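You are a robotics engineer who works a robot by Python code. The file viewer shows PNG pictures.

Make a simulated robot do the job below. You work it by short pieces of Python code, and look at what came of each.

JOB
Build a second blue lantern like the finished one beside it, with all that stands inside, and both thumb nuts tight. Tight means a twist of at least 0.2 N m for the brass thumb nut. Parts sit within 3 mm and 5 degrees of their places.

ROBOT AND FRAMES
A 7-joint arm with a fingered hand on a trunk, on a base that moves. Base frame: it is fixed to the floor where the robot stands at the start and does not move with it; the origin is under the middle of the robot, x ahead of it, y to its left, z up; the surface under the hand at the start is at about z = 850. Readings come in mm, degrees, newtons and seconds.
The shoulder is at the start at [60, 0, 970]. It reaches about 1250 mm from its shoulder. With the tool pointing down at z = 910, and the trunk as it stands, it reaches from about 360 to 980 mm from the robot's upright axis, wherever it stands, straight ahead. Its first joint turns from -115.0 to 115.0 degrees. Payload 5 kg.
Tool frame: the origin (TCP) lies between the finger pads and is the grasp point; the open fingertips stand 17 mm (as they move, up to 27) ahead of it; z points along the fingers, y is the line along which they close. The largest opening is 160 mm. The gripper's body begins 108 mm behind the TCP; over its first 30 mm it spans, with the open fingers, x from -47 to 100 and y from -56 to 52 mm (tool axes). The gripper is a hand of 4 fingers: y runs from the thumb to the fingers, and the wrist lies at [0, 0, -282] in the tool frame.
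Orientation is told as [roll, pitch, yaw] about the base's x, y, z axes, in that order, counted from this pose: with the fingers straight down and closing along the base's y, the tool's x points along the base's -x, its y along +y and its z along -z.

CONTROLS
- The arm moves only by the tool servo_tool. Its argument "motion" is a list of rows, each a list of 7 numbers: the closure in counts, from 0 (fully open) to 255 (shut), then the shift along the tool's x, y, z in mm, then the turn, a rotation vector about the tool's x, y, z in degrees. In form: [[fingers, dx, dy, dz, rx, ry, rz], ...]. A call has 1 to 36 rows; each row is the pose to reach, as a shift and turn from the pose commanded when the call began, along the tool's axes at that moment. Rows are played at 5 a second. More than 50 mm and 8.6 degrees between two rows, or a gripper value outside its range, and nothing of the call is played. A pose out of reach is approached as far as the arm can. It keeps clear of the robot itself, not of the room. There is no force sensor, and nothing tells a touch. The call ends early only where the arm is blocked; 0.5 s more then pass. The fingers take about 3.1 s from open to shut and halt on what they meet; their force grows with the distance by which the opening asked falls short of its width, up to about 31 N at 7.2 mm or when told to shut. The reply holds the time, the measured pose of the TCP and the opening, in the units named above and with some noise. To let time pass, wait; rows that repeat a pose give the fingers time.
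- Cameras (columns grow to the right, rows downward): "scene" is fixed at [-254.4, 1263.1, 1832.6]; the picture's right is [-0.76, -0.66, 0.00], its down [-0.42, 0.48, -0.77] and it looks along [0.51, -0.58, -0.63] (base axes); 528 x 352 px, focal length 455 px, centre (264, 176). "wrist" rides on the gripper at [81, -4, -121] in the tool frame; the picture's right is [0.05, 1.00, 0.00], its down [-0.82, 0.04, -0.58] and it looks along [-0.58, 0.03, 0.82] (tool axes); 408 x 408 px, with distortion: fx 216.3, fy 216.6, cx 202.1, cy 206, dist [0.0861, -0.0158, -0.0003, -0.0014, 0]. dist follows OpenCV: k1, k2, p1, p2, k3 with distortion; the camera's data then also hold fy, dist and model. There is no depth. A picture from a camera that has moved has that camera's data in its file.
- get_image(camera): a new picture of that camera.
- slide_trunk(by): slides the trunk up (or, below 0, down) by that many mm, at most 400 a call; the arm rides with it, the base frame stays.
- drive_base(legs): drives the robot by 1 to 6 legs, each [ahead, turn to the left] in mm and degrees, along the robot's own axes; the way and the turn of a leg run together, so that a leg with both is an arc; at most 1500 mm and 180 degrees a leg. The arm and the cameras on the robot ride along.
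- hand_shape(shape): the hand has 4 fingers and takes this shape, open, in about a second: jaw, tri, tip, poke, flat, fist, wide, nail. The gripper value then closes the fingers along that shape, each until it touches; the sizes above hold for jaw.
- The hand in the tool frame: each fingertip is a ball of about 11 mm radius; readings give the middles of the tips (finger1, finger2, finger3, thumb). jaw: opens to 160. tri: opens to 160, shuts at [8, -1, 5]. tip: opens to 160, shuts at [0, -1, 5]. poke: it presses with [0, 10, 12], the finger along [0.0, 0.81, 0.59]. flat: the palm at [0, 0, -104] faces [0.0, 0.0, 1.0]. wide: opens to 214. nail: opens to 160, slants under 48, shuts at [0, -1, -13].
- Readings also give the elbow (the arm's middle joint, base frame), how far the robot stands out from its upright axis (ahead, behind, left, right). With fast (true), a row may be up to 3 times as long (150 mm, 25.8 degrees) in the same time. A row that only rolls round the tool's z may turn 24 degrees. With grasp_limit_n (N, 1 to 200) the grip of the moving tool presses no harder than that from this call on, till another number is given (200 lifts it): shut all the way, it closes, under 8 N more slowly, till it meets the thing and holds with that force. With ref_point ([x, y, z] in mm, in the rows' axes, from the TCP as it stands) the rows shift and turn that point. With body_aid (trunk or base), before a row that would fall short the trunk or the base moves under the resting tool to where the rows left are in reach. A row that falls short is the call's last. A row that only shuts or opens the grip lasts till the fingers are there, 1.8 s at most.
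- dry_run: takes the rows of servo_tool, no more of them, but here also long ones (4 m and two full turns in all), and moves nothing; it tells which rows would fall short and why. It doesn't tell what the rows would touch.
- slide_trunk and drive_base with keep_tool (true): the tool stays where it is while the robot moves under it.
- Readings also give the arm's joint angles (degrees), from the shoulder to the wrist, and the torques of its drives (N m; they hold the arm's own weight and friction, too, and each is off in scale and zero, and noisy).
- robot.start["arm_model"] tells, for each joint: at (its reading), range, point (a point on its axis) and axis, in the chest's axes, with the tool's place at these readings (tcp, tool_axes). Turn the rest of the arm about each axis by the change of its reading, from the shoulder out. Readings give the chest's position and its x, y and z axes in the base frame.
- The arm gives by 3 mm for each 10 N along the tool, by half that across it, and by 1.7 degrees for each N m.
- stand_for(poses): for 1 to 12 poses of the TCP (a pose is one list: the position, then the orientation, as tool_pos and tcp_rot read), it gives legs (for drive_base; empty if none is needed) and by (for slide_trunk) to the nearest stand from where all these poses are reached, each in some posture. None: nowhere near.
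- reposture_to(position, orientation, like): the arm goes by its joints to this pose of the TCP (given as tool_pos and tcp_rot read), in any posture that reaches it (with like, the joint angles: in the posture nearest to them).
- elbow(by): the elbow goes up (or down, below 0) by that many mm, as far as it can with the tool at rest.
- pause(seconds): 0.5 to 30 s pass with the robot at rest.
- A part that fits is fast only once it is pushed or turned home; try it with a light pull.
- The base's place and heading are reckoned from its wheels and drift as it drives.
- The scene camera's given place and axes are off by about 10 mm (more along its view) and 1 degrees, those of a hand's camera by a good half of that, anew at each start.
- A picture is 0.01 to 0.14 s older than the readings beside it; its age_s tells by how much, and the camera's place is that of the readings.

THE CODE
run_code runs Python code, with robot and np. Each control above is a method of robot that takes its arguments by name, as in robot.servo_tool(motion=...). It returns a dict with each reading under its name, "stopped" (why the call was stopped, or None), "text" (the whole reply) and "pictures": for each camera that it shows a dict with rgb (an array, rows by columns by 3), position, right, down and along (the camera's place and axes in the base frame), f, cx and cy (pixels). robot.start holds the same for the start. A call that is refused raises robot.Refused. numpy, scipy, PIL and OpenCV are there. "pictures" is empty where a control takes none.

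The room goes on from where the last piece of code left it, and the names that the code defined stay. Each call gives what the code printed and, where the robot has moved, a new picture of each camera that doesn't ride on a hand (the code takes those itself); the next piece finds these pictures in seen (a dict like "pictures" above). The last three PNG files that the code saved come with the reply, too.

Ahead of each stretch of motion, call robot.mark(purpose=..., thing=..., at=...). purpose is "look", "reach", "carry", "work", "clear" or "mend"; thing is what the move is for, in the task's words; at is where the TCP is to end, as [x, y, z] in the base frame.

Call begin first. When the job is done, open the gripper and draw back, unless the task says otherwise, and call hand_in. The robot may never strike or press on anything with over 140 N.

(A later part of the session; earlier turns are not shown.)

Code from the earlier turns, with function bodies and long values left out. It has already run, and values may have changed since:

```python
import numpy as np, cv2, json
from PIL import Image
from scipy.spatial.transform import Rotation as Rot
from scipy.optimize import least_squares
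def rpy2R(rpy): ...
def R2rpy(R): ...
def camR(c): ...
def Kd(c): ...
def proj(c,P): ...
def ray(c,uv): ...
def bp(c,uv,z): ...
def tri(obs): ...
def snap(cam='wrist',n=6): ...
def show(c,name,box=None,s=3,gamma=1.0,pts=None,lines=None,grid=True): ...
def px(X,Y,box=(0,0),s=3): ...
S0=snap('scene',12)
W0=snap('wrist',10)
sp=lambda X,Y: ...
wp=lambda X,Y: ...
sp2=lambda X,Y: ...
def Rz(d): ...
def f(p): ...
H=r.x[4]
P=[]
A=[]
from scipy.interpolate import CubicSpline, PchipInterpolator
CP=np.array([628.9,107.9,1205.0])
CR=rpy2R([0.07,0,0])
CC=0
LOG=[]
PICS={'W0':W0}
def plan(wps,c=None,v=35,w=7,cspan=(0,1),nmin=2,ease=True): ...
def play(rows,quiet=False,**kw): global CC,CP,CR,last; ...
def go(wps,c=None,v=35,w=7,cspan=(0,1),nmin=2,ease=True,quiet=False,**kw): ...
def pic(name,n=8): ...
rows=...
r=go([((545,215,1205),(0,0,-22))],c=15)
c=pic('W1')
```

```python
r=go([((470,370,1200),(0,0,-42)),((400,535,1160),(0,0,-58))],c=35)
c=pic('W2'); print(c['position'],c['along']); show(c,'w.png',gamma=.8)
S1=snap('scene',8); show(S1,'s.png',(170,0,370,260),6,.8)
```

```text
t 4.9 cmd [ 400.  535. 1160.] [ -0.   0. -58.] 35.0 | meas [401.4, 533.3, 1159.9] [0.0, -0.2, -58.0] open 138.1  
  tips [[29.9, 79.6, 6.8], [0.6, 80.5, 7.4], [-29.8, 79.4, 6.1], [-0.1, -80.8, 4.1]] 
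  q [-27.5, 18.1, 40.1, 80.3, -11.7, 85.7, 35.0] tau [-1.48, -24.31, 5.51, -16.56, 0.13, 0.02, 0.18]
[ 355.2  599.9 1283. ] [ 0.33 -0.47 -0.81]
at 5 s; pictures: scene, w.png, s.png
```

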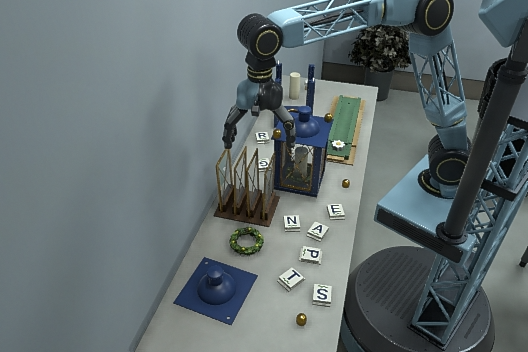

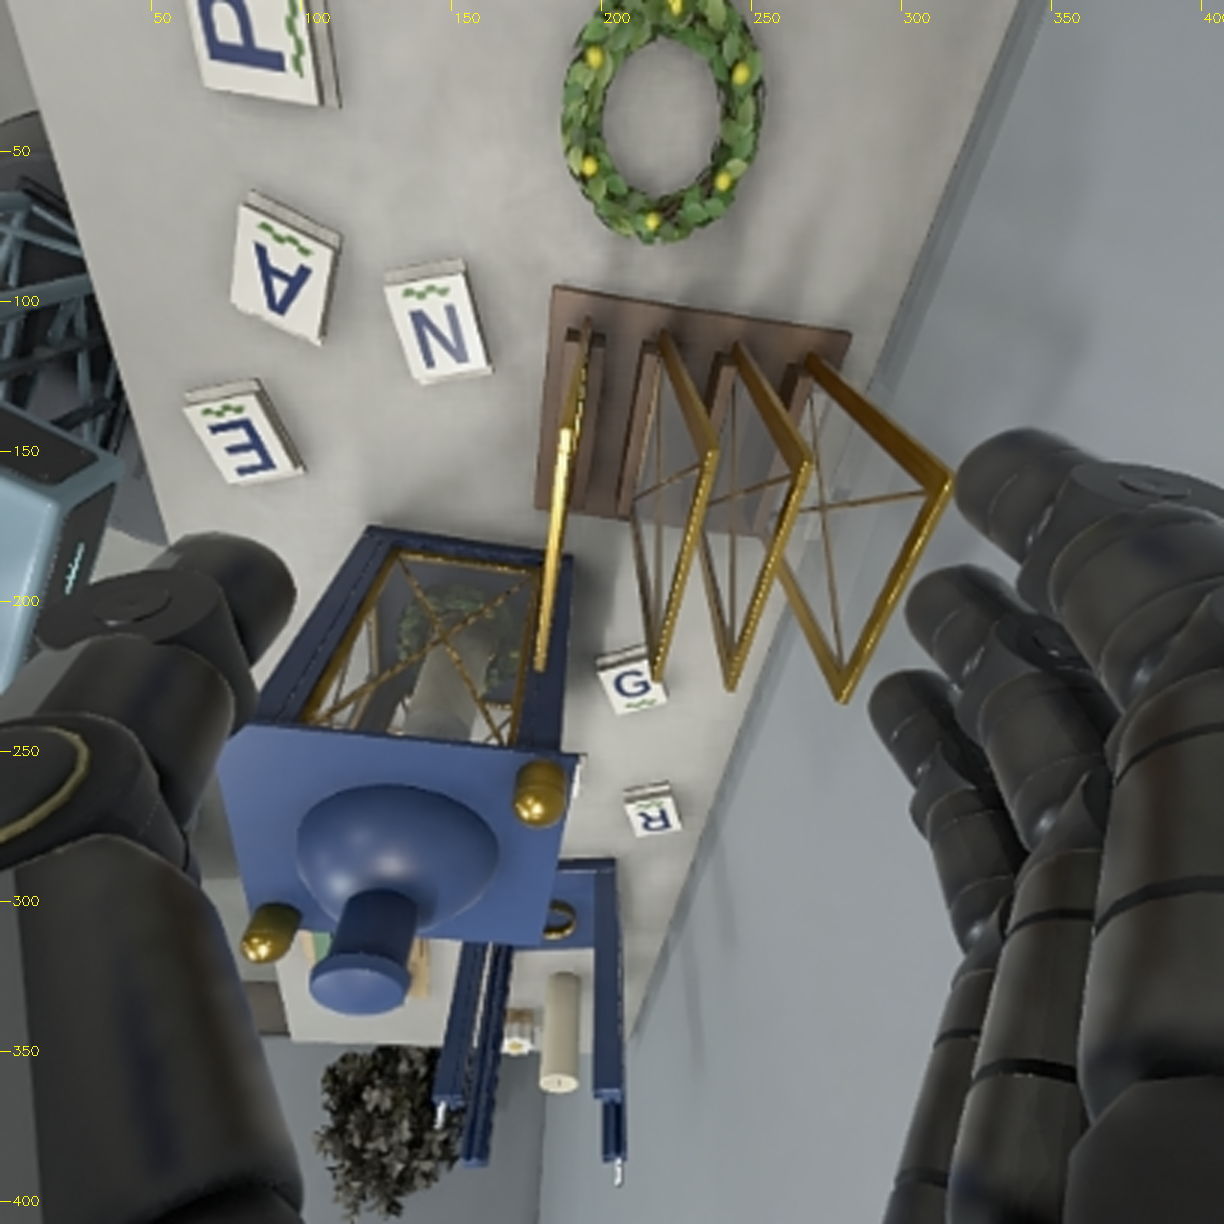

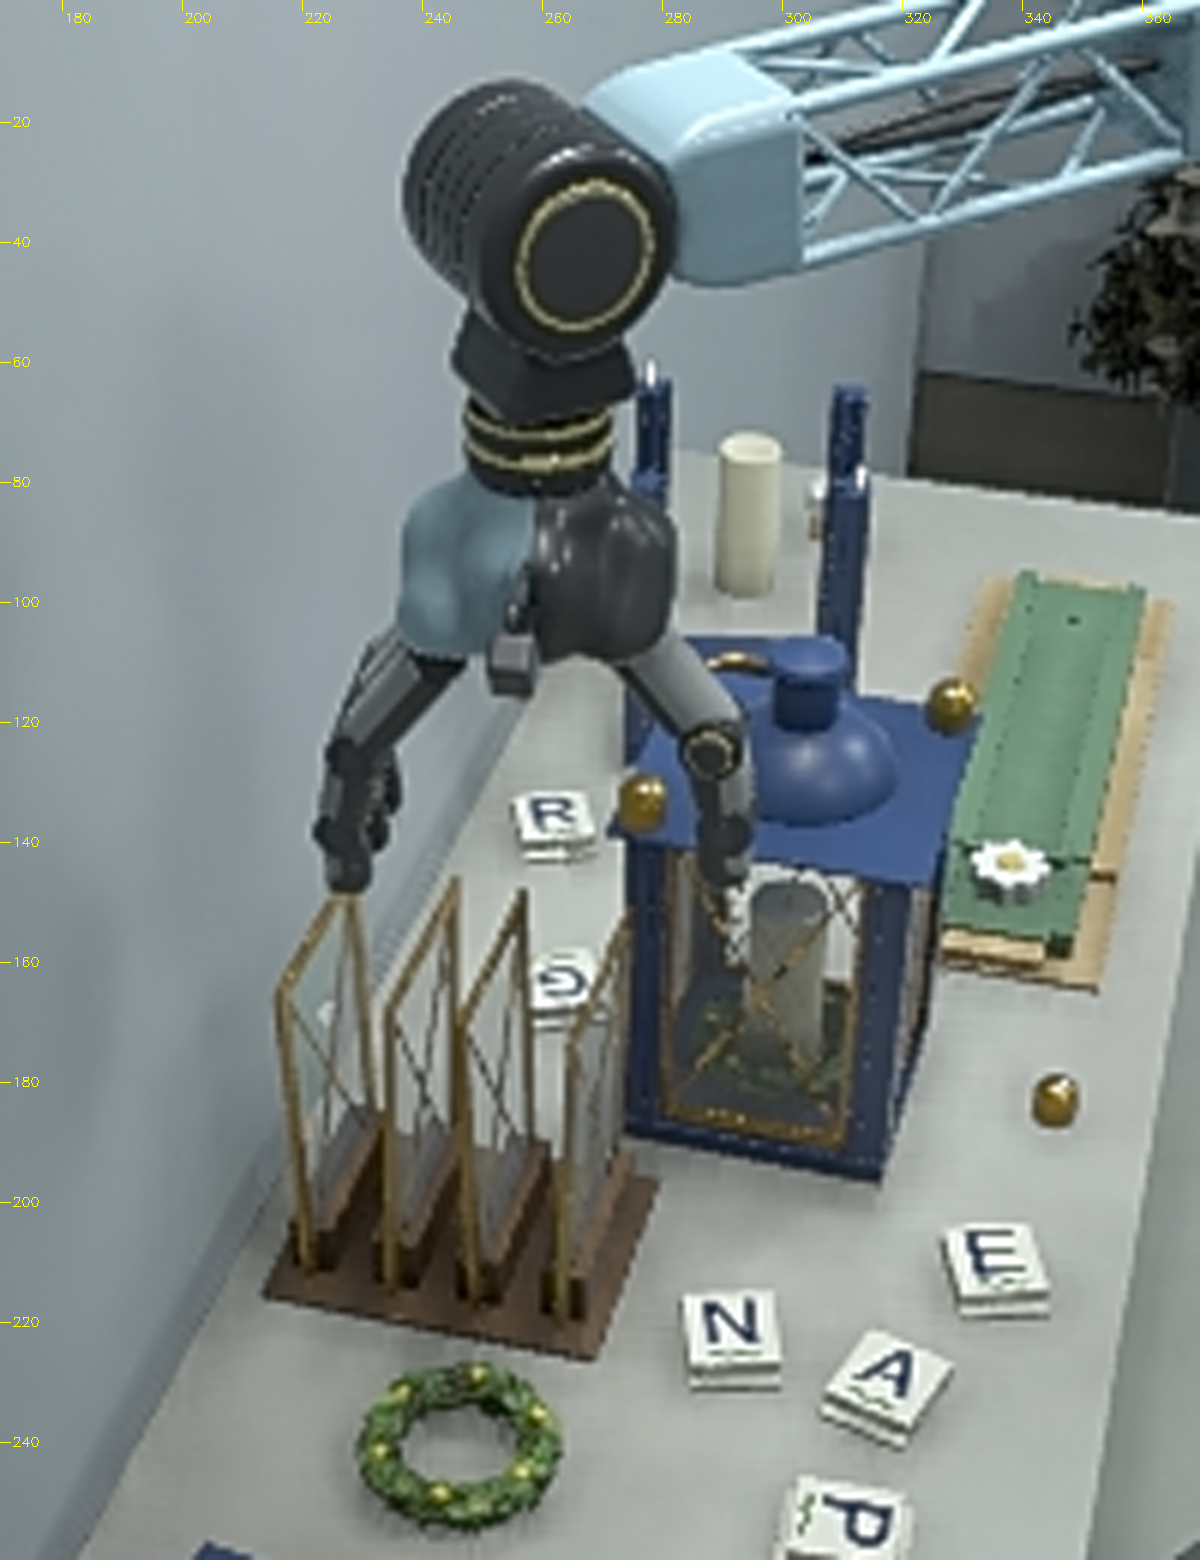

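```python
W0['CP']=np.array([628.9,107.9,1205.0]);W0['CR']=rpy2R([0.07,0,0])
def relcam(c):
    return c['CR'].T@(c['position']-c['CP']), camR(c)@c['CR']
for k,c in PICS.items():
    p,R=relcam(c); rd=c['rd']; Rm=rpy2R(rd['tcp_rot'])
    print(k,p,Rot.from_matrix(R).as_rotvec(degrees=True),'| meas',Rm.T@(c['position']-rd['tool_pos']),Rot.from_matrix(camR(c)@Rm).as_rotvec(degrees=True))
c=PICS['W2']
print(bp(c,[px(562,115),px(765,100),px(603,115),px(720,110),px(660,243),px(660,195),px(665,37)],860))
for a,b in [((596,57),(737,322)),((589,166),(757,243)),((653,221),(677,189)),((723,181),(575,215)),((741,73),(549,294)),((676,6),(628,349))]:
    print(tri([(c,px(*a)),(S0,px(*b,(165,205),8))]))
show(c,'w.png',(80,160,220,300),9,.6)
show(c,'w2.png',(170,85,330,245),8,.8)
```

```text
W0 [  81.     -4.55 -120.71] [ 28.13  26.7  -84.01] | meas [  79.99   -5.03 -121.11] [ 28.12  26.69 -83.91]
W1 [  81.4    -3.01 -122.4 ] [ 28.07  26.83 -84.16] | meas [  79.12   -4.17 -121.79] [ 28.17  26.73 -84.09]
W2 [  78.78   -3.6  -123.  ] [ 28.27  26.82 -84.  ] | meas [  80.53   -3.89 -123.38] [ 28.12  26.66 -84.04]
[[331.82 594.25 860.  ]
 [411.49 656.23 860.  ]
 [348.61 606.11 860.  ]
 [395.57 640.94 860.  ]
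 [404.97 580.33 860.  ]
 [391.79 597.21 860.  ]
 [357.03 645.54 860.  ]]
(array([333.33, 620.09, 865.28]), [array([-0.9,  0.2]), array([-0.5,  0. ])])
(array([353.57, 585.27, 863.67]), [array([-0.3,  0.1]), array([-0.2,  0. ])])
(array([394.11, 585.24, 864.26]), [array([-0.9,  0.1]), array([-0.5, -0. ])])
(array([413.52, 619.48, 864.52]), [array([-1.1,  0.1]), array([-0.6, -0.1])])
(array([392.91, 654.73, 866.18]), [array([-1.4,  0.1]), array([-0.7, -0.1])])
(array([353.86, 654.68, 865.55]), [array([-1.1,  0.1]), array([-0.5, -0. ])])
at 5 s; pictures: w.png, w2.png
```

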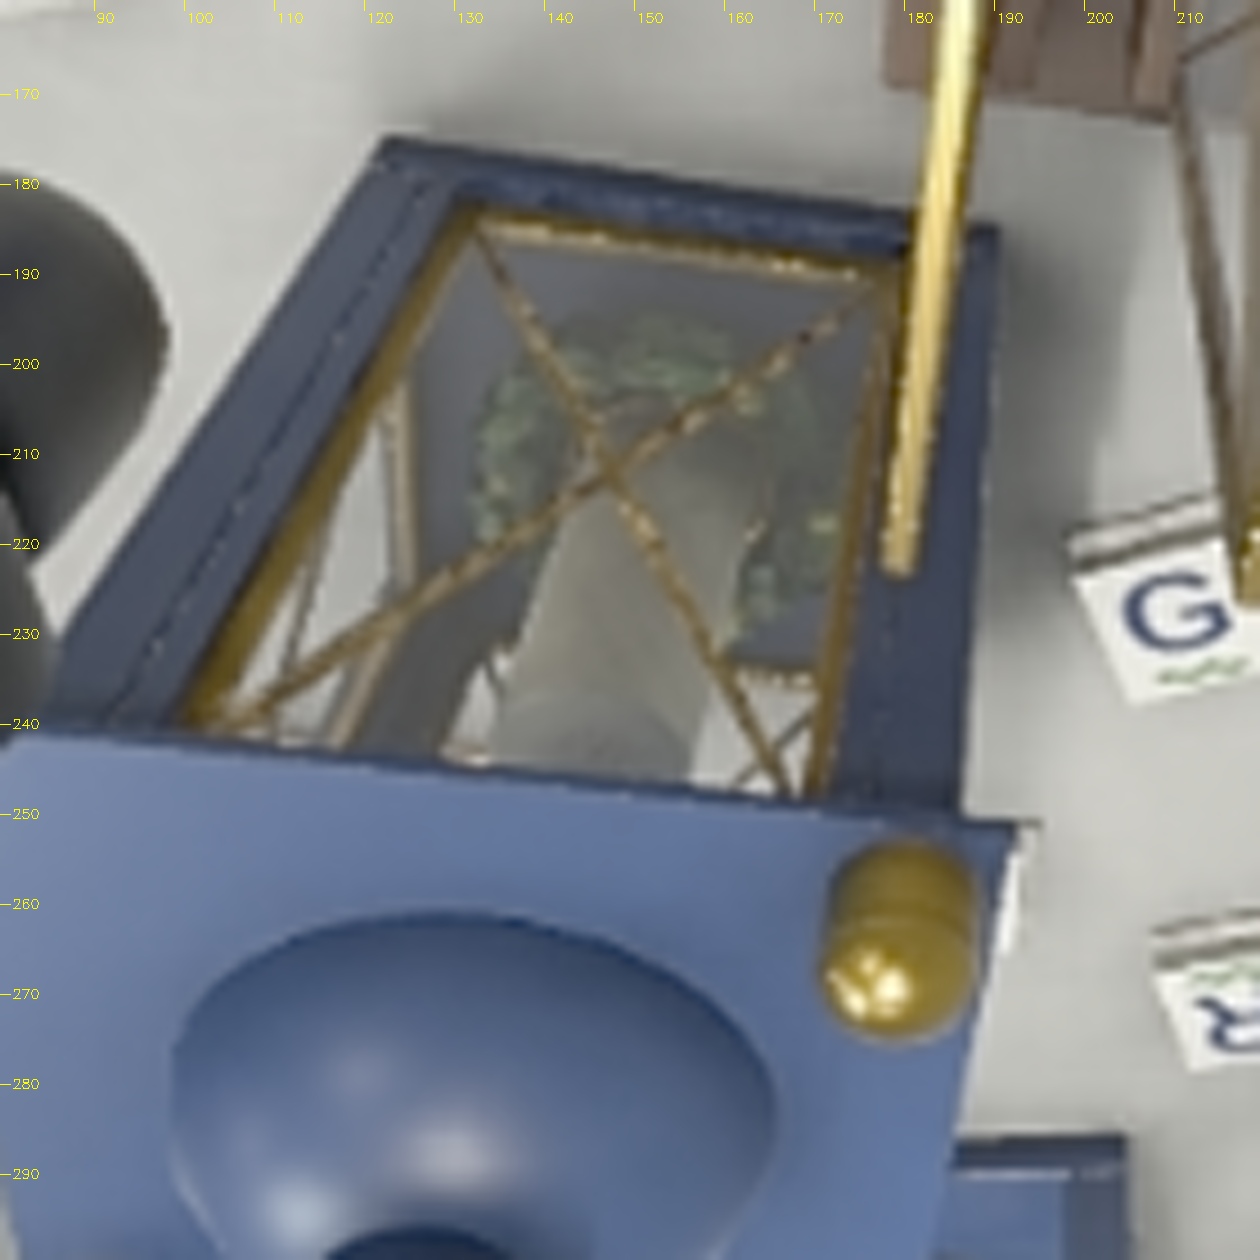

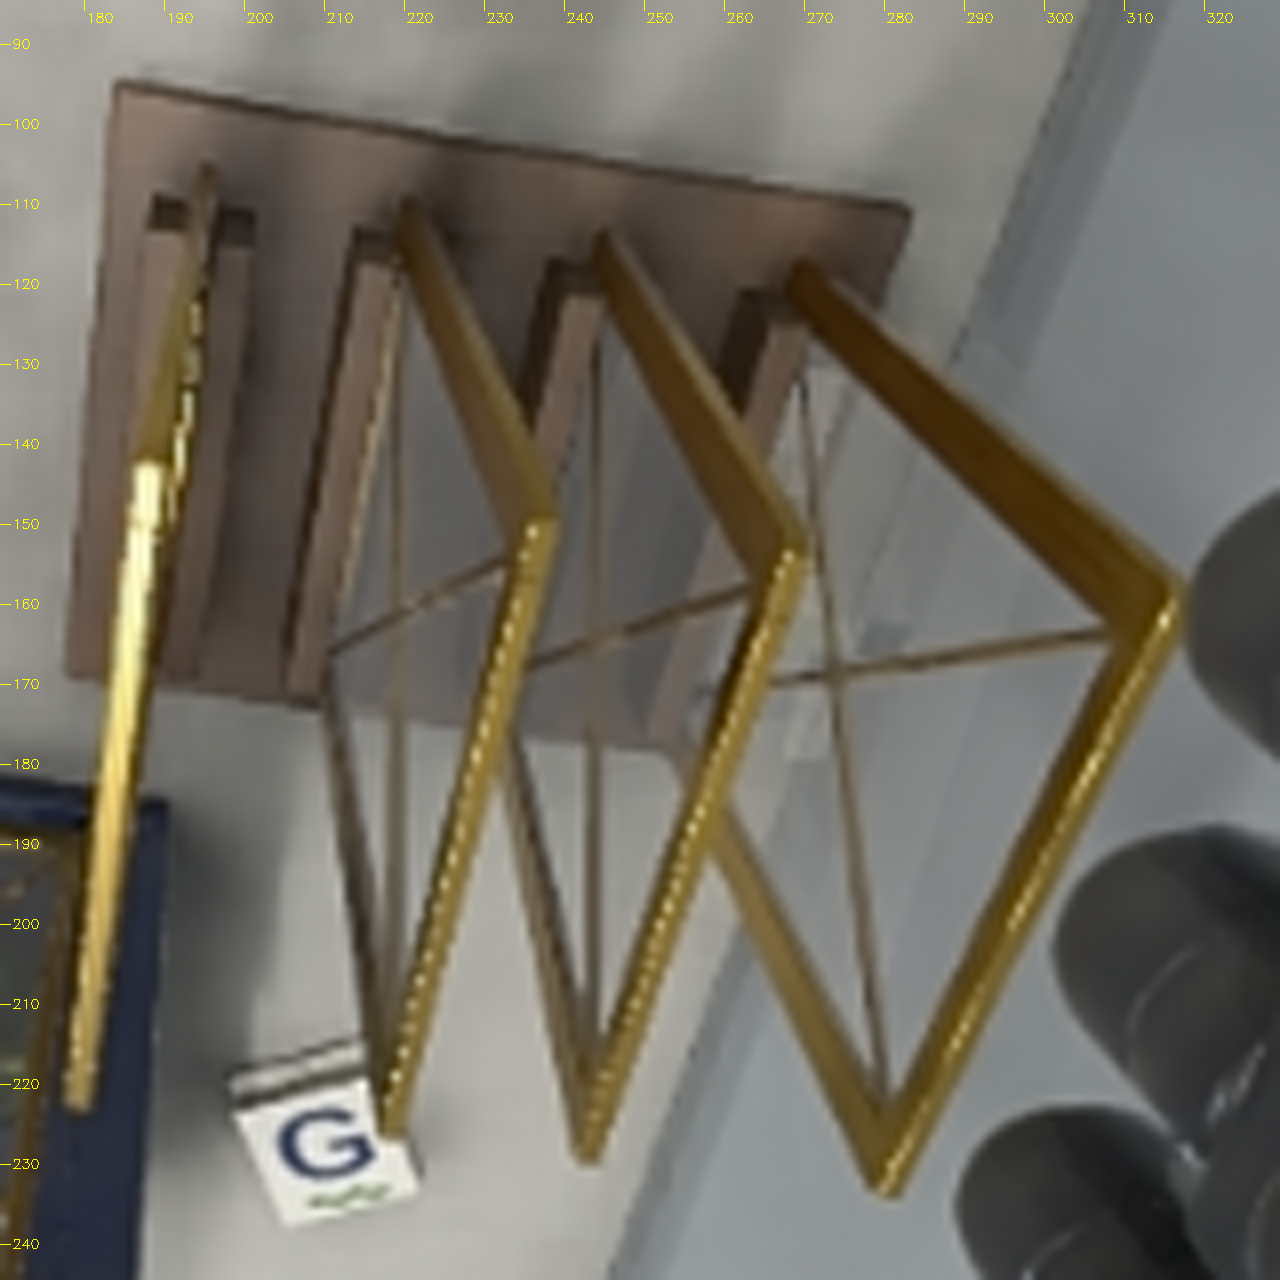

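```python
r=go([((377,610,1105),(0,0,-63)),((373.5,620,975),(0,0,-64))],c=52)
c=pic('W3'); print(relcam(c)[0]); show(c,'w.png',gamma=.8)
S2=snap('scene',8); show(S2,'s.png',(180,80,340,280),7,.8)
```

```text
t 7.2 cmd [373.5 620.  975. ] [ -0.   0. -64.] 52.0 | meas [373.3, 620.6, 975.1] [-0.1, 0.1, -64.1] open 127.4  
  tips [[30.3, 73.9, 6.1], [-0.1, 74.1, 7.3], [-29.9, 73.8, 6.8], [0.3, -76.1, 4.0]] 
  q [-26.3, 36.1, 56.0, 87.8, -30.7, 72.6, 60.6] tau [-2.22, -31.67, 11.75, -15.34, 0.12, 0.0, 0.0]
[  79.98   -3.61 -121.7 ]
at 7 s; pictures: scene, w.png, s.png
```

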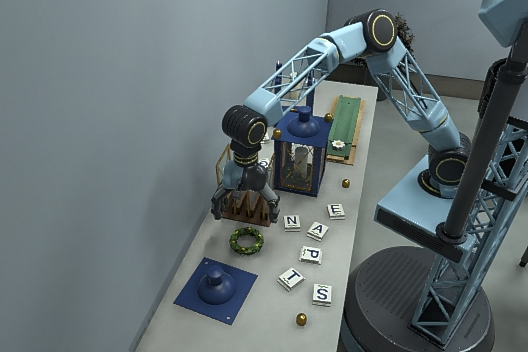

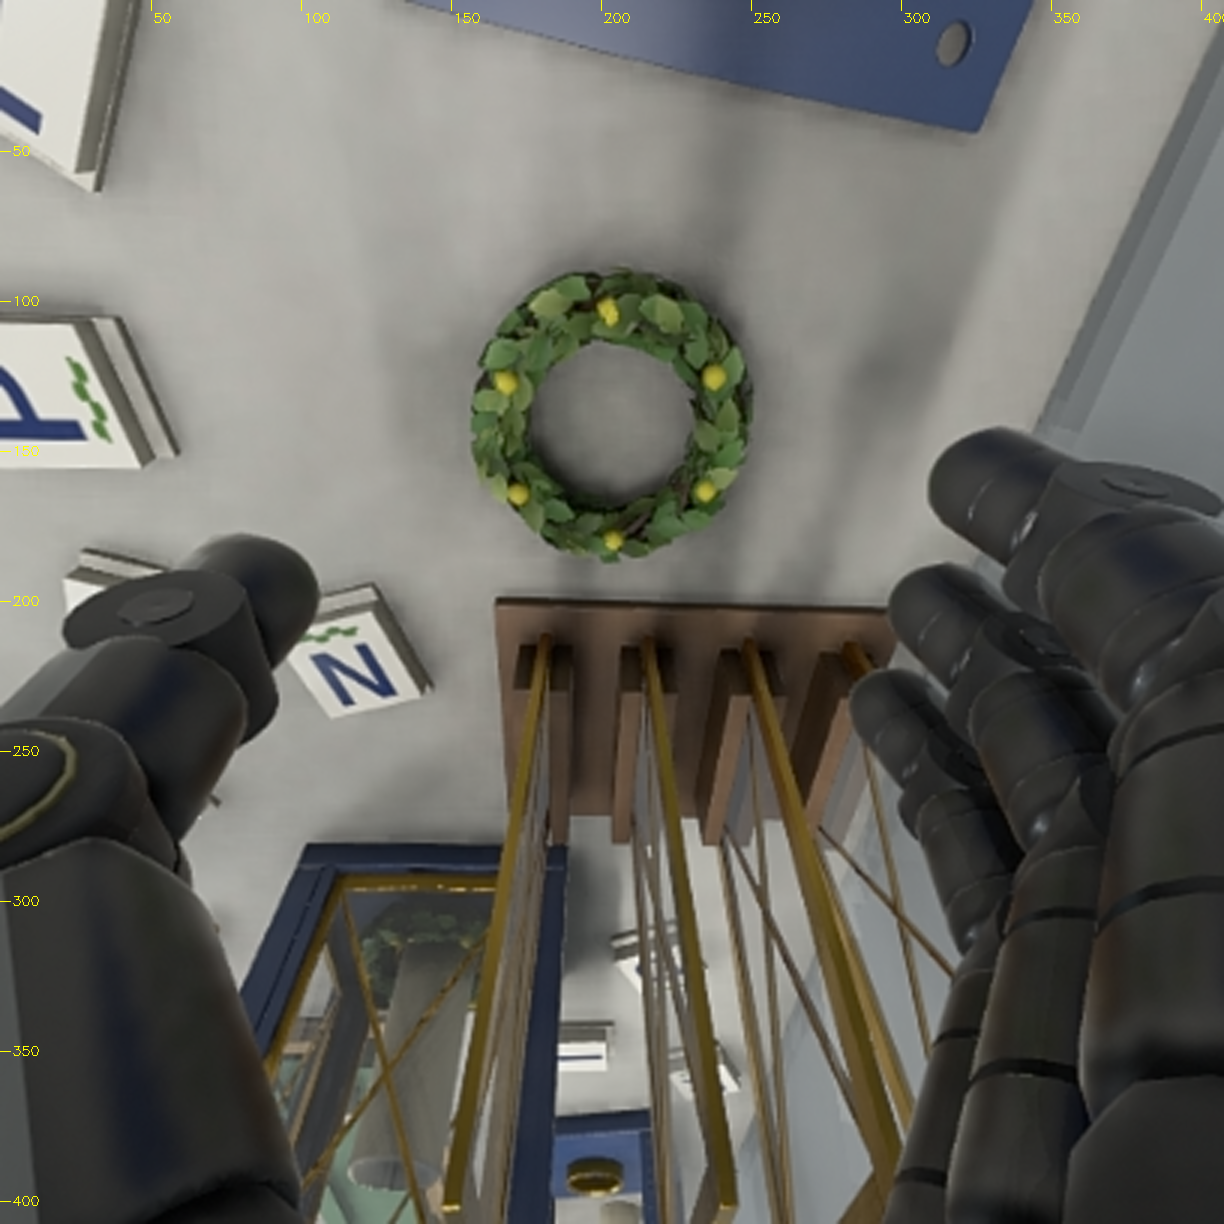

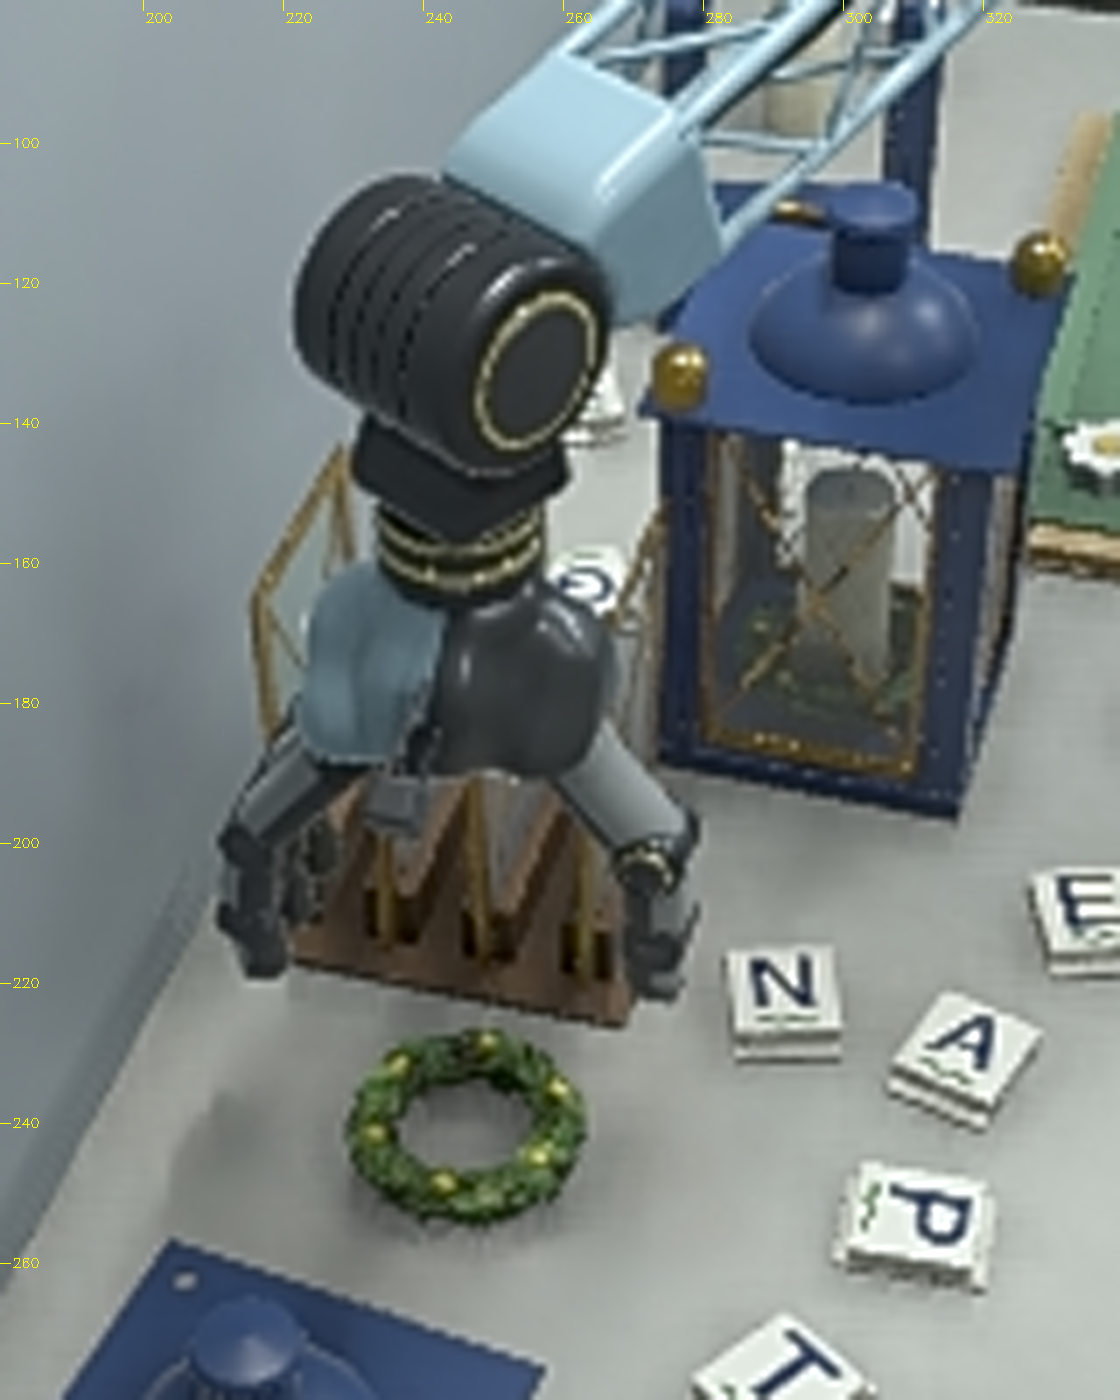

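```python
from scipy.ndimage import map_coordinates, gaussian_filter
def gray(c):
    if 'g' not in c: c['g']=c['rgb'].mean(2)
    return c['g']
def ortho(c,P,half,res=.5,ax=np.eye(3),col=False):
    n=int(half/res); u=np.arange(-n,n+1)*res; U,V=np.meshgrid(u,u)
    Q=np.array(P)+U.reshape(-1,1)*ax[0]+V.reshape(-1,1)*ax[1]
    q=proj(c,Q)
    if col: return np.dstack([map_coordinates(c['rgb'][...,k],[q[:,1],q[:,0]],order=3,cval=0).reshape(U.shape) for k in range(3)])
    return map_coordinates(gray(c),[q[:,1],q[:,0]],order=3,cval=0).reshape(U.shape)
W1,W2,W3=PICS['W1'],PICS['W2'],PICS['W3']
tiles=dict(I=bp(W0,px(727,232),860),R=bp(W0,px(717,413),860),G=bp(W0,px(957,223),860),N=bp(W2,px(438,330),860),P=bp(W2,px(265,45),860),A=bp(W2,px(285,275),860))
rowsim=[]
for k,c in PICS.items():
    rowsim.append(np.hstack([ortho(c,P,40,.4,col=True) for P in tiles.values()]))
Image.fromarray(np.vstack(rowsim).clip(0,255).astype(np.uint8)).save('o.png'); print(tiles)
def circ(C,r,cam,n=40):
    v=C-cam; d=np.linalg.norm(v); v=v/d; a=np.cross(v,[0,0,1.]); a/=np.linalg.norm(a); b=np.cross(v,a)
    rr=r*np.sqrt(1-(r/d)**2); t=np.linspace(0,2*np.pi,n)
    return C-v*r*r/d+rr*(np.outer(np.cos(t),a)+np.outer(np.sin(t),b))
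c=W3
L=[circ(c['CP']+c['CR']@np.array(t),11,c['position']) for t in [[30,73.8,6.5],[0,73.8,6.5],[-30,73.8,6.5],[0,-75.8,4.5]]]
show(c,'w.png',(270,130,370,270),9,.6,lines=L);show(c,'w2.png',(30,160,130,250),9,.6,lines=L)
```

```text
{'I': array([586.5 , 178.59, 860.  ]), 'R': array([693.51, 189.65, 860.  ]), 'G': array([577.88, 314.23, 860.  ]), 'N': array([323.59, 468.92, 860.  ]), 'P': array([205.69, 532.81, 860.  ]), 'A': array([242.34, 444.24, 860.  ])}
at 7 s; pictures: o.png, w.png, w2.png
```

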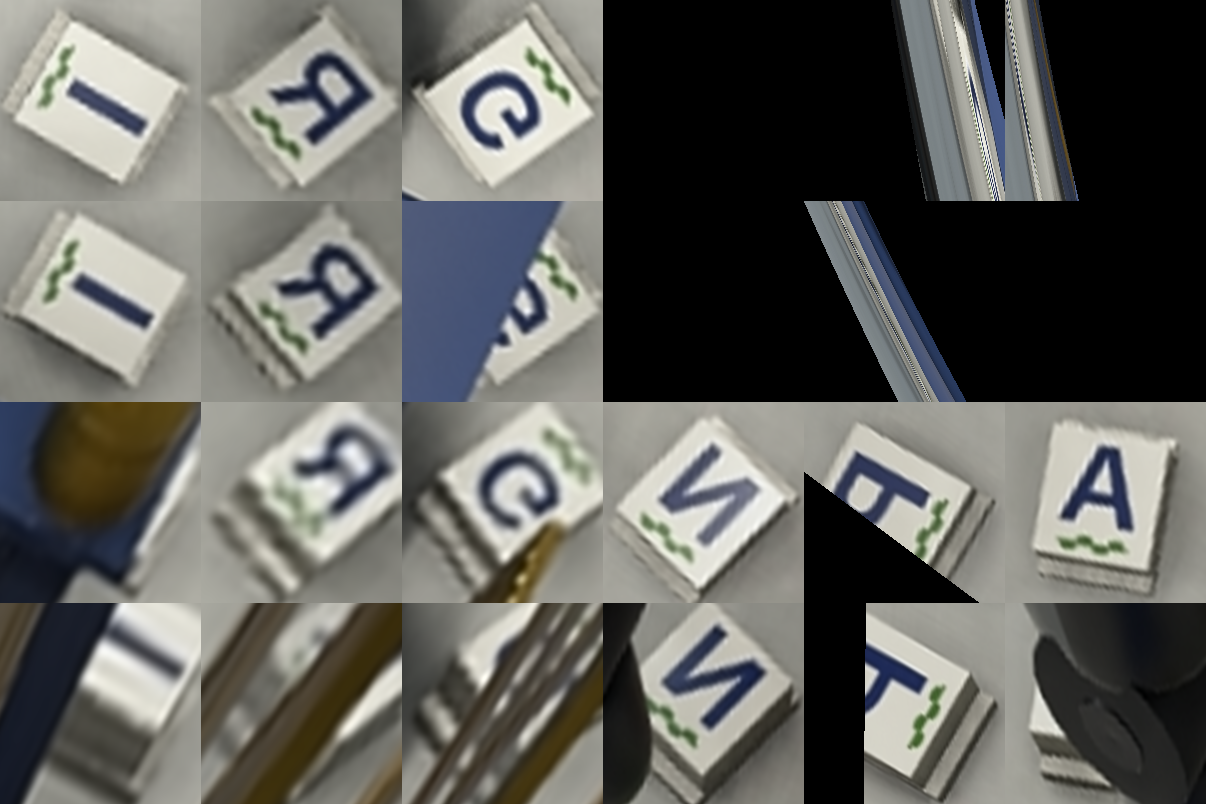

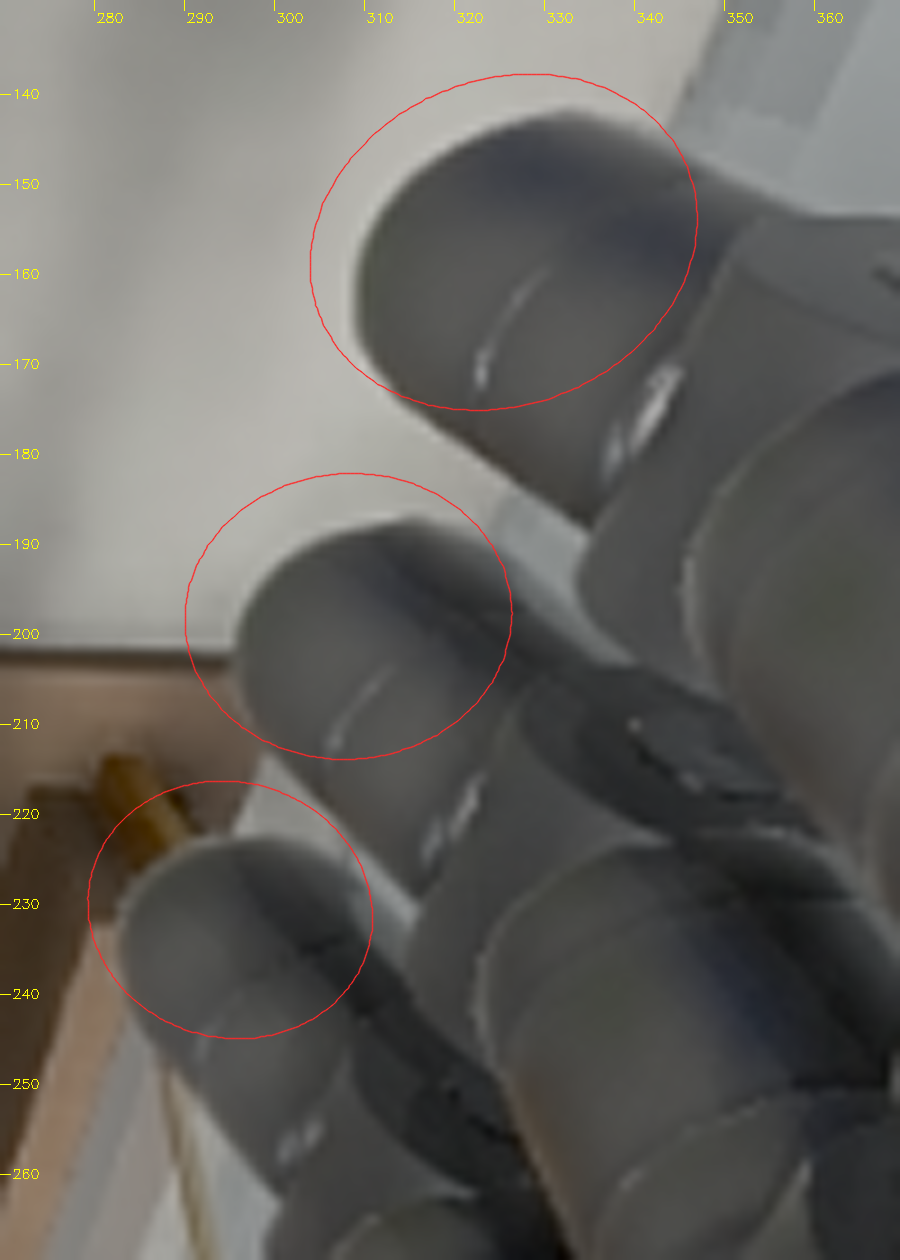

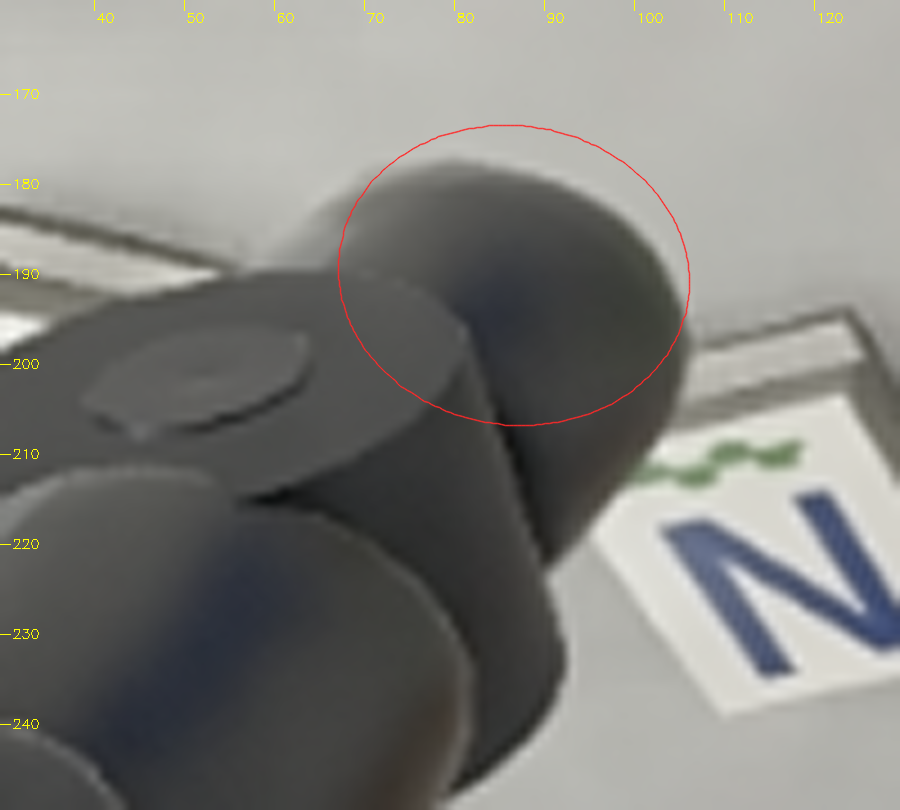

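```python
def match(ca,cb,P,half=16,res=.5,search=12,blur=1.5,Pb=None):
    """pixel of the plane point P (as seen in ca) in cb"""
    Pb=P if Pb is None else Pb
    A=gaussian_filter(ortho(ca,P,half,res),blur/res).astype(np.float32)
    B=gaussian_filter(ortho(cb,Pb,half+search,res),blur/res).astype(np.float32)
    M=cv2.matchTemplate(B,A,cv2.TM_CCOEFF_NORMED); j,i=np.unravel_index(M.argmax(),M.shape)
    sub=lambda a,b,c_:.5*(a-c_)/(a-2*b+c_)
    di=sub(*M[j,i-1:i+2]) if 0<i<M.shape[1]-1 else 0; dj=sub(*M[j-1:j+2,i]) if 0<j<M.shape[0]-1 else 0
    d=(np.array([i+di,j+dj])-(M.shape[0]-1)/2)*res
    return proj(cb,np.array(Pb)+[d[0],d[1],0])[0],M.max(),d
OBS={}  # feature -> {pic:(uv,sigma)}
def addtile(name,ref,uv,z,others,half=16,sig=.2):
    P=bp(PICS[ref],uv,z); OBS.setdefault(name,{})[ref]=(np.array(uv),sig)
    for o in others:
        q,s,d=match(PICS[ref],PICS[o],P,half); print(name,o,round(float(s),3),d)
        if s>.85: OBS[name][o]=(q,sig)
addtile('I','W0',px(727,232),866,['W1'],19)
addtile('R','W0',px(717,413),866,['W1','W2'],17)
addtile('G','W0',px(957,223),866,['W2'],14,.3)
addtile('N','W2',px(438,330),866,['W3'],15)
addtile('P','W2',px(280,55),866,['W3'],11)
def blob(c,uv,r=5):
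    x,y=int(round(uv[0])),int(round(uv[1])); y0=max(0,y-r); im=c['rgb'][y0:y+r+1,x-r:x+r+1]
    m=np.clip(im[...,0]-im[...,2]-45,0,40); Y,X=np.mgrid[y0:y+r+1,x-r:x+r+1]
    return np.array([(m*X).sum(),(m*Y).sum()])/m.sum()
for i,(a,b) in enumerate([((596,57),(506,382)),((589,166),(518,494)),((653,221),(613,540)),((723,181),(706,492)),((741,73),(714,377))]):
    OBS['b%d'%i]={'W2':(blob(W2,px(*a)),.3),'W3':(blob(W3,px(*b),6),.3)}
def corner(c,uv,w=3):
    p=np.array([[uv]],np.float32); g=gray(c).astype(np.float32)
    q=cv2.cornerSubPix(g,p.copy(),(w,w),(-1,-1),(3,50,1e-3))[0,0]
    return q if np.linalg.norm(q-p[0,0])<1.2 else np.array(uv)
def addpt(name,sig=.4,ref=True,**kw):
    for k,v in kw.items(): OBS.setdefault(name,{})[k]=((corner(PICS[k],px(*v)) if ref else np.array(px(*v))),sig)
addpt('rackc1',W2=(553,286),W3=(496,598))
addpt('roofc',W0=(1057,160),W1=(689,386))
addpt('lb1',W2=(370,526),W3=(305,844))
addpt('lb2',W2=(573,555),W3=(567,846))
addpt('fb1',W0=(446,235),W1=(371,476))
addpt('fb2',W0=(591,432),W1=(543,567),W2=(616,857))
addpt('stud2',ref=False,sig=.5,W0=(357.5,719),W1=(400,890),W2=(619,1181))
addpt('stud1',ref=False,sig=.5,W0=(328.5,335),W2=(440,1123))
for n,o in OBS.items():
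    print(n,*tri([(PICS[k],v[0]) for k,v in o.items()]))
```

```text
I W1 0.99 [ 1.24 -1.16]
R W1 0.987 [ 1.54 -1.37]
R W2 0.961 [ 5.33 -4.46]
G W2 0.98 [ 4.27 -2.1 ]
N W3 0.961 [ 1.63 -3.46]
P W3 0.993 [-0.17 -2.98]
I [585.83 177.   870.6 ] [array([0.1, 0.1]), array([-0.1, -0.1])]
R [691.58 188.1  870.2 ] [array([0.1, 0.6]), array([0.2, 0.1]), array([-0.6, -0.2])]
G [578.71 311.   868.75] [array([0.1, 1. ]), array([-0.6, -0.2])]
N [325.18 472.53 871.5 ] [array([0.4, 0.2]), array([-0.6, -0.1])]
P [216.52 535.2  871.29] [array([0.3, 0.3]), array([-0.5, -0.3])]
b0 [335.03 620.15 874.82] [array([0.4, 0.3]), array([-0.6, -0.2])]
b1 [354.27 585.91 874.64] [array([0.5, 0.2]), array([-0.7, -0.2])]
b2 [394.4  586.37 874.88] [array([0.4, 0.1]), array([-0.5, -0.1])]
b3 [413.94 620.56 875.43] [array([0.4, 0. ]), array([-0.6, -0. ])]
b4 [394.19 654.82 875.33] [array([0.4, 0. ]), array([-0.5, -0. ])]
rackc1 [366.97 528.69 859.29] [array([0.4, 0.2]), array([-0.5, -0.1])]
roofc [ 548.8   247.25 1063.6 ] [array([0.3, 1.3]), array([-0.7, -0.7])]
lb1 [341.18 321.59 858.11] [array([-0.2, -0.1]), array([0.2, 0. ])]
lb2 [475.81 383.96 853.87] [array([0.4, 0.1]), array([-0.5, -0.1])]
fb1 [596.39   7.82 857.95] [array([-0., -0.]), array([0., 0.])]
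fb2 [713.72 100.46 857.07] [array([-0.2, -0.2]), array([0.6, 0.5]), array([-0.4, -0.1])]
stud2 [ 794.76  -12.69 1078.07] [array([0.2, 1.1]), array([0.3, 0.2]), array([-0.8, -0.7])]
stud1 [ 607.79    9.7  1078.22] [array([0.6, 1.2]), array([-0.5, -0.1])]
at 7 s; pictures: none, as the robot has not moved
```

```python
# nominal mount
RN=Rot.from_matrix([relcam(c)[1] for c in PICS.values()]).mean().as_matrix(); PN=np.array([81,-4.,-121.3])
print(np.round(RN,3))
def tipsnom(op): return np.array([[30,op/2+10.3,6.6],[0,op/2+10.3,6.6],[-30,op/2+10.3,6.6],[0,-op/2-12,4.6]])
def toolcam(he,c=W0):
    R=Rot.from_rotvec(he[3:],degrees=True).as_matrix()@RN
    d={k:c[k] for k in ['f','fy','cx','cy','dist']}; d.update(position=PN+he[:3],right=R[0],down=R[1],along=R[2]); d['rgb']=c['rgb']; return d
def tipedges(c,op):
    tc=toolcam(np.array([0,0,4,0,0,0.])); g=gaussian_filter(gray(c),.5); out=[]
    for i,t in enumerate(tipsnom(op)):
        q=proj(tc,t)[0]
        for a in (np.arange(150,262,10) if i<3 else np.arange(-80,35,10)):
            d=np.array([np.cos(np.radians(a)),np.sin(np.radians(a))]); s=np.arange(8,27,.1)
            p=map_coordinates(g,[q[1]+s*d[1],q[0]+s*d[0]],order=3); dp=np.gradient(p)*10; j=dp.argmax()
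            if dp[j]>25 and p[:max(1,j-20)].max()<75: out.append((i,q+s[j]*d))
    return out
TE={k:(tipedges(c,160*(1-cc/255)),160*(1-cc/255)) for (k,c),cc in zip(PICS.items(),[0,15,35,52])}
print({k:len(v[0]) for k,v in TE.items()})
def tipres(he,rf,rt):
    tc=toolcam(he); o=[]
    for k,(E,op) in TE.items():
        T=tipsnom(op); V=ray(tc,[e[1] for e in E]); I=np.array([e[0] for e in E])
        D=T[I]-tc['position']; o.append(np.linalg.norm(np.cross(D,V),axis=1)-np.where(I<3,rf,rt))
    return np.concatenate(o)
r=least_squares(lambda p:np.r_[tipres(p[:6],p[6],p[7])/1.0,p[:3]/5,p[3:6]/.5],[0,0,0,0,0,0,10,10]); print(r.x,np.std(r.fun[:-6]))
def toolpose(c):
    R=camR(c).T@RN; return c['position']-R@PN,R
def wcam(c,he,dp=np.zeros(6)):
    P,R=toolpose(c); R=Rot.from_rotvec(dp[3:],degrees=True).as_matrix()@R; P=P+dp[:3]
    tc=toolcam(he,c); M=np.array([tc['right'],tc['down'],tc['along']])@R.T
    d=dict(tc); d.update(position=P+R@tc['position'],right=M[0],down=M[1],along=M[2],TP=P,TR=R); return d
def BA(sp=.6,sr=.06,usetips=True,verbose=True):
    names=[n for n in OBS if len(OBS[n])>1]; ks=[k for k in PICS if any(k in OBS[n] for n in names)]
    X0=np.array([tri([(PICS[k],v[0]) for k,v in OBS[n].items()])[0] for n in names])
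    def f(p):
        he=p[:6]; D=p[8:8+6*len(ks)].reshape(-1,6); X=p[8+6*len(ks):].reshape(-1,3); o=[]
        for k,dp in zip(ks,D):
            c=wcam(PICS[k],he,dp); I=[i for i,n in enumerate(names) if k in OBS[n]]
            o.append(((proj(c,X[I])-np.array([OBS[names[i]][k][0] for i in I]))/np.array([OBS[names[i]][k][1] for i in I])[:,None]).ravel())
        return np.r_[np.concatenate(o),D[:,:3].ravel()/sp,D[:,3:].ravel()/sr,he[:3]/4,he[3:]/.5,tipres(he,p[6],p[7])/(3 if usetips else 1000),(p[6:8]-10.5)/1]
    r=least_squares(f,np.r_[np.zeros(6),10,10,np.zeros(6*len(ks)),X0.ravel()],loss='soft_l1')
    p=r.x; C=np.linalg.inv(r.jac.T@r.jac); n=2*sum(len(OBS[n]) for n in names)
    print('he',p[:8],'sd',np.sqrt(np.diag(C))[:8],'rms',np.sqrt(np.mean(r.fun[:n]**2)))
    D=dict(zip(ks,p[8:8+6*len(ks)].reshape(-1,6))); X=dict(zip(names,p[8+6*len(ks):].reshape(-1,3)))
    if verbose: print(D); print(X)
    return p[:6],D,X
BA(usetips=False,verbose=False); BA(sp=.05,sr=.01,verbose=False)
HE,DP,XP=BA()
```

```text
[[ 0.05  1.    0.  ]
 [-0.81  0.04 -0.58]
 [-0.58  0.03  0.82]]
{'W0': 48, 'W1': 43, 'W2': 42, 'W3': 31}
[-0.48 -0.2   4.63 -0.36 -0.06 -0.28 10.87 12.11] 0.8319398719832991
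he [-0.65 -1.73  0.03 -0.16 -0.03 -0.42 10.5  10.5 ] sd [3.4  3.75 4.   0.2  0.28 0.29 1.   1.  ] rms 0.4466203160931273
he [ 0.75 -0.02  4.06 -0.04  0.11 -0.51 10.52 11.47] sd [0.81 1.02 1.53 0.1  0.09 0.1  0.74 0.92] rms 0.5012843919949052
he [ 0.49  0.01  3.86 -0.15  0.12 -0.48 10.53 11.41] sd [0.88 1.15 1.57 0.19 0.21 0.17 0.76 0.95] rms 0.452559506072765
{'W0': array([ 0.21,  0.03,  0.17, -0.01,  0.01, -0.03]), 'W1': array([-0.1 ,  0.05, -0.04,  0.01, -0.02,  0.03]), 'W2': array([ 0.12, -0.18, -0.19, -0.  ,  0.  , -0.01]), 'W3': array([-0.23,  0.09,  0.07,  0.  ,  0.  , -0.  ])}
{'I': array([584.73, 178.14, 865.5 ]), 'R': array([689.72, 188.04, 865.6 ]), 'G': array([577.6 , 311.89, 864.59]), 'N': array([323.94, 474.84, 867.64]), 'P': array([216.33, 538.49, 868.22]), 'b0': array([334.93, 621.99, 871.95]), 'b1': array([353.86, 587.68, 871.36]), 'b2': array([393.93, 587.65, 871.14]), 'b3': array([413.82, 621.58, 871.48]), 'b4': array([394.32, 656.  , 871.43]), 'rackc1': array([366.08, 530.48, 855.63]), 'roofc': array([ 548.35,  248.01, 1059.72]), 'lb1': array([338.41, 323.49, 853.27]), 'lb2': array([473.73, 384.89, 849.42]), 'fb1': array([594.07,   8.29, 851.53]), 'fb2': array([711.08, 100.49, 852.18]), 'stud2': array([ 790.62,  -13.83, 1073.33]), 'stud1': array([ 605.26,    8.81, 1072.07])}
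at 7 s; pictures: none, as the robot has not moved
```

```python
robot.mark(purpose='reach',thing='wreath',at=[374.2,621.8,873])
r=go([((374.2,621.8,873),(0,0,-64))],c=66,v=25)
r=play([[255,0,0,0,0,0,0]],grasp_limit_n=12)
c=pic('W4'); print(relcam(c)[0]); show(c,'w.png',gamma=.8)
```

```text
t 9.2 cmd [374.2 621.8 873. ] [ -0.   0. -64.] 66.0 | meas [373.4, 623.6, 883.5] [3.4, 0.1, -64.2] open 117.9  
  tips [[29.9, 70.1, 6.1], [0.2, 70.1, 6.0], [-29.3, 71.5, 5.8], [-0.3, -71.6, 4.1]] 
  q [-28.0, 39.4, 52.9, 95.0, -37.9, 61.9, 66.5] tau [-1.19, -16.85, 2.77, -5.52, 0.7, -0.07, 0.16]
t 14.3 cmd [374.2 621.8 873. ] [ -0.   0. -64.] 255 | meas [378.1, 625.4, 888.2] [2.9, 0.3, -64.0] open 58.5  
  tips [[29.9, 42.8, 6.4], [-0.4, 42.7, 5.9], [-29.5, 41.8, 5.2], [0.0, -37.9, 3.4]] 
  q [-27.8, 39.8, 53.1, 94.0, -37.4, 62.7, 65.6] tau [-4.33, -12.28, 5.06, 2.83, 2.9, 1.7, 0.17]
[  81.25   -5.54 -135.4 ]
at 14 s; pictures: scene, w.png
```

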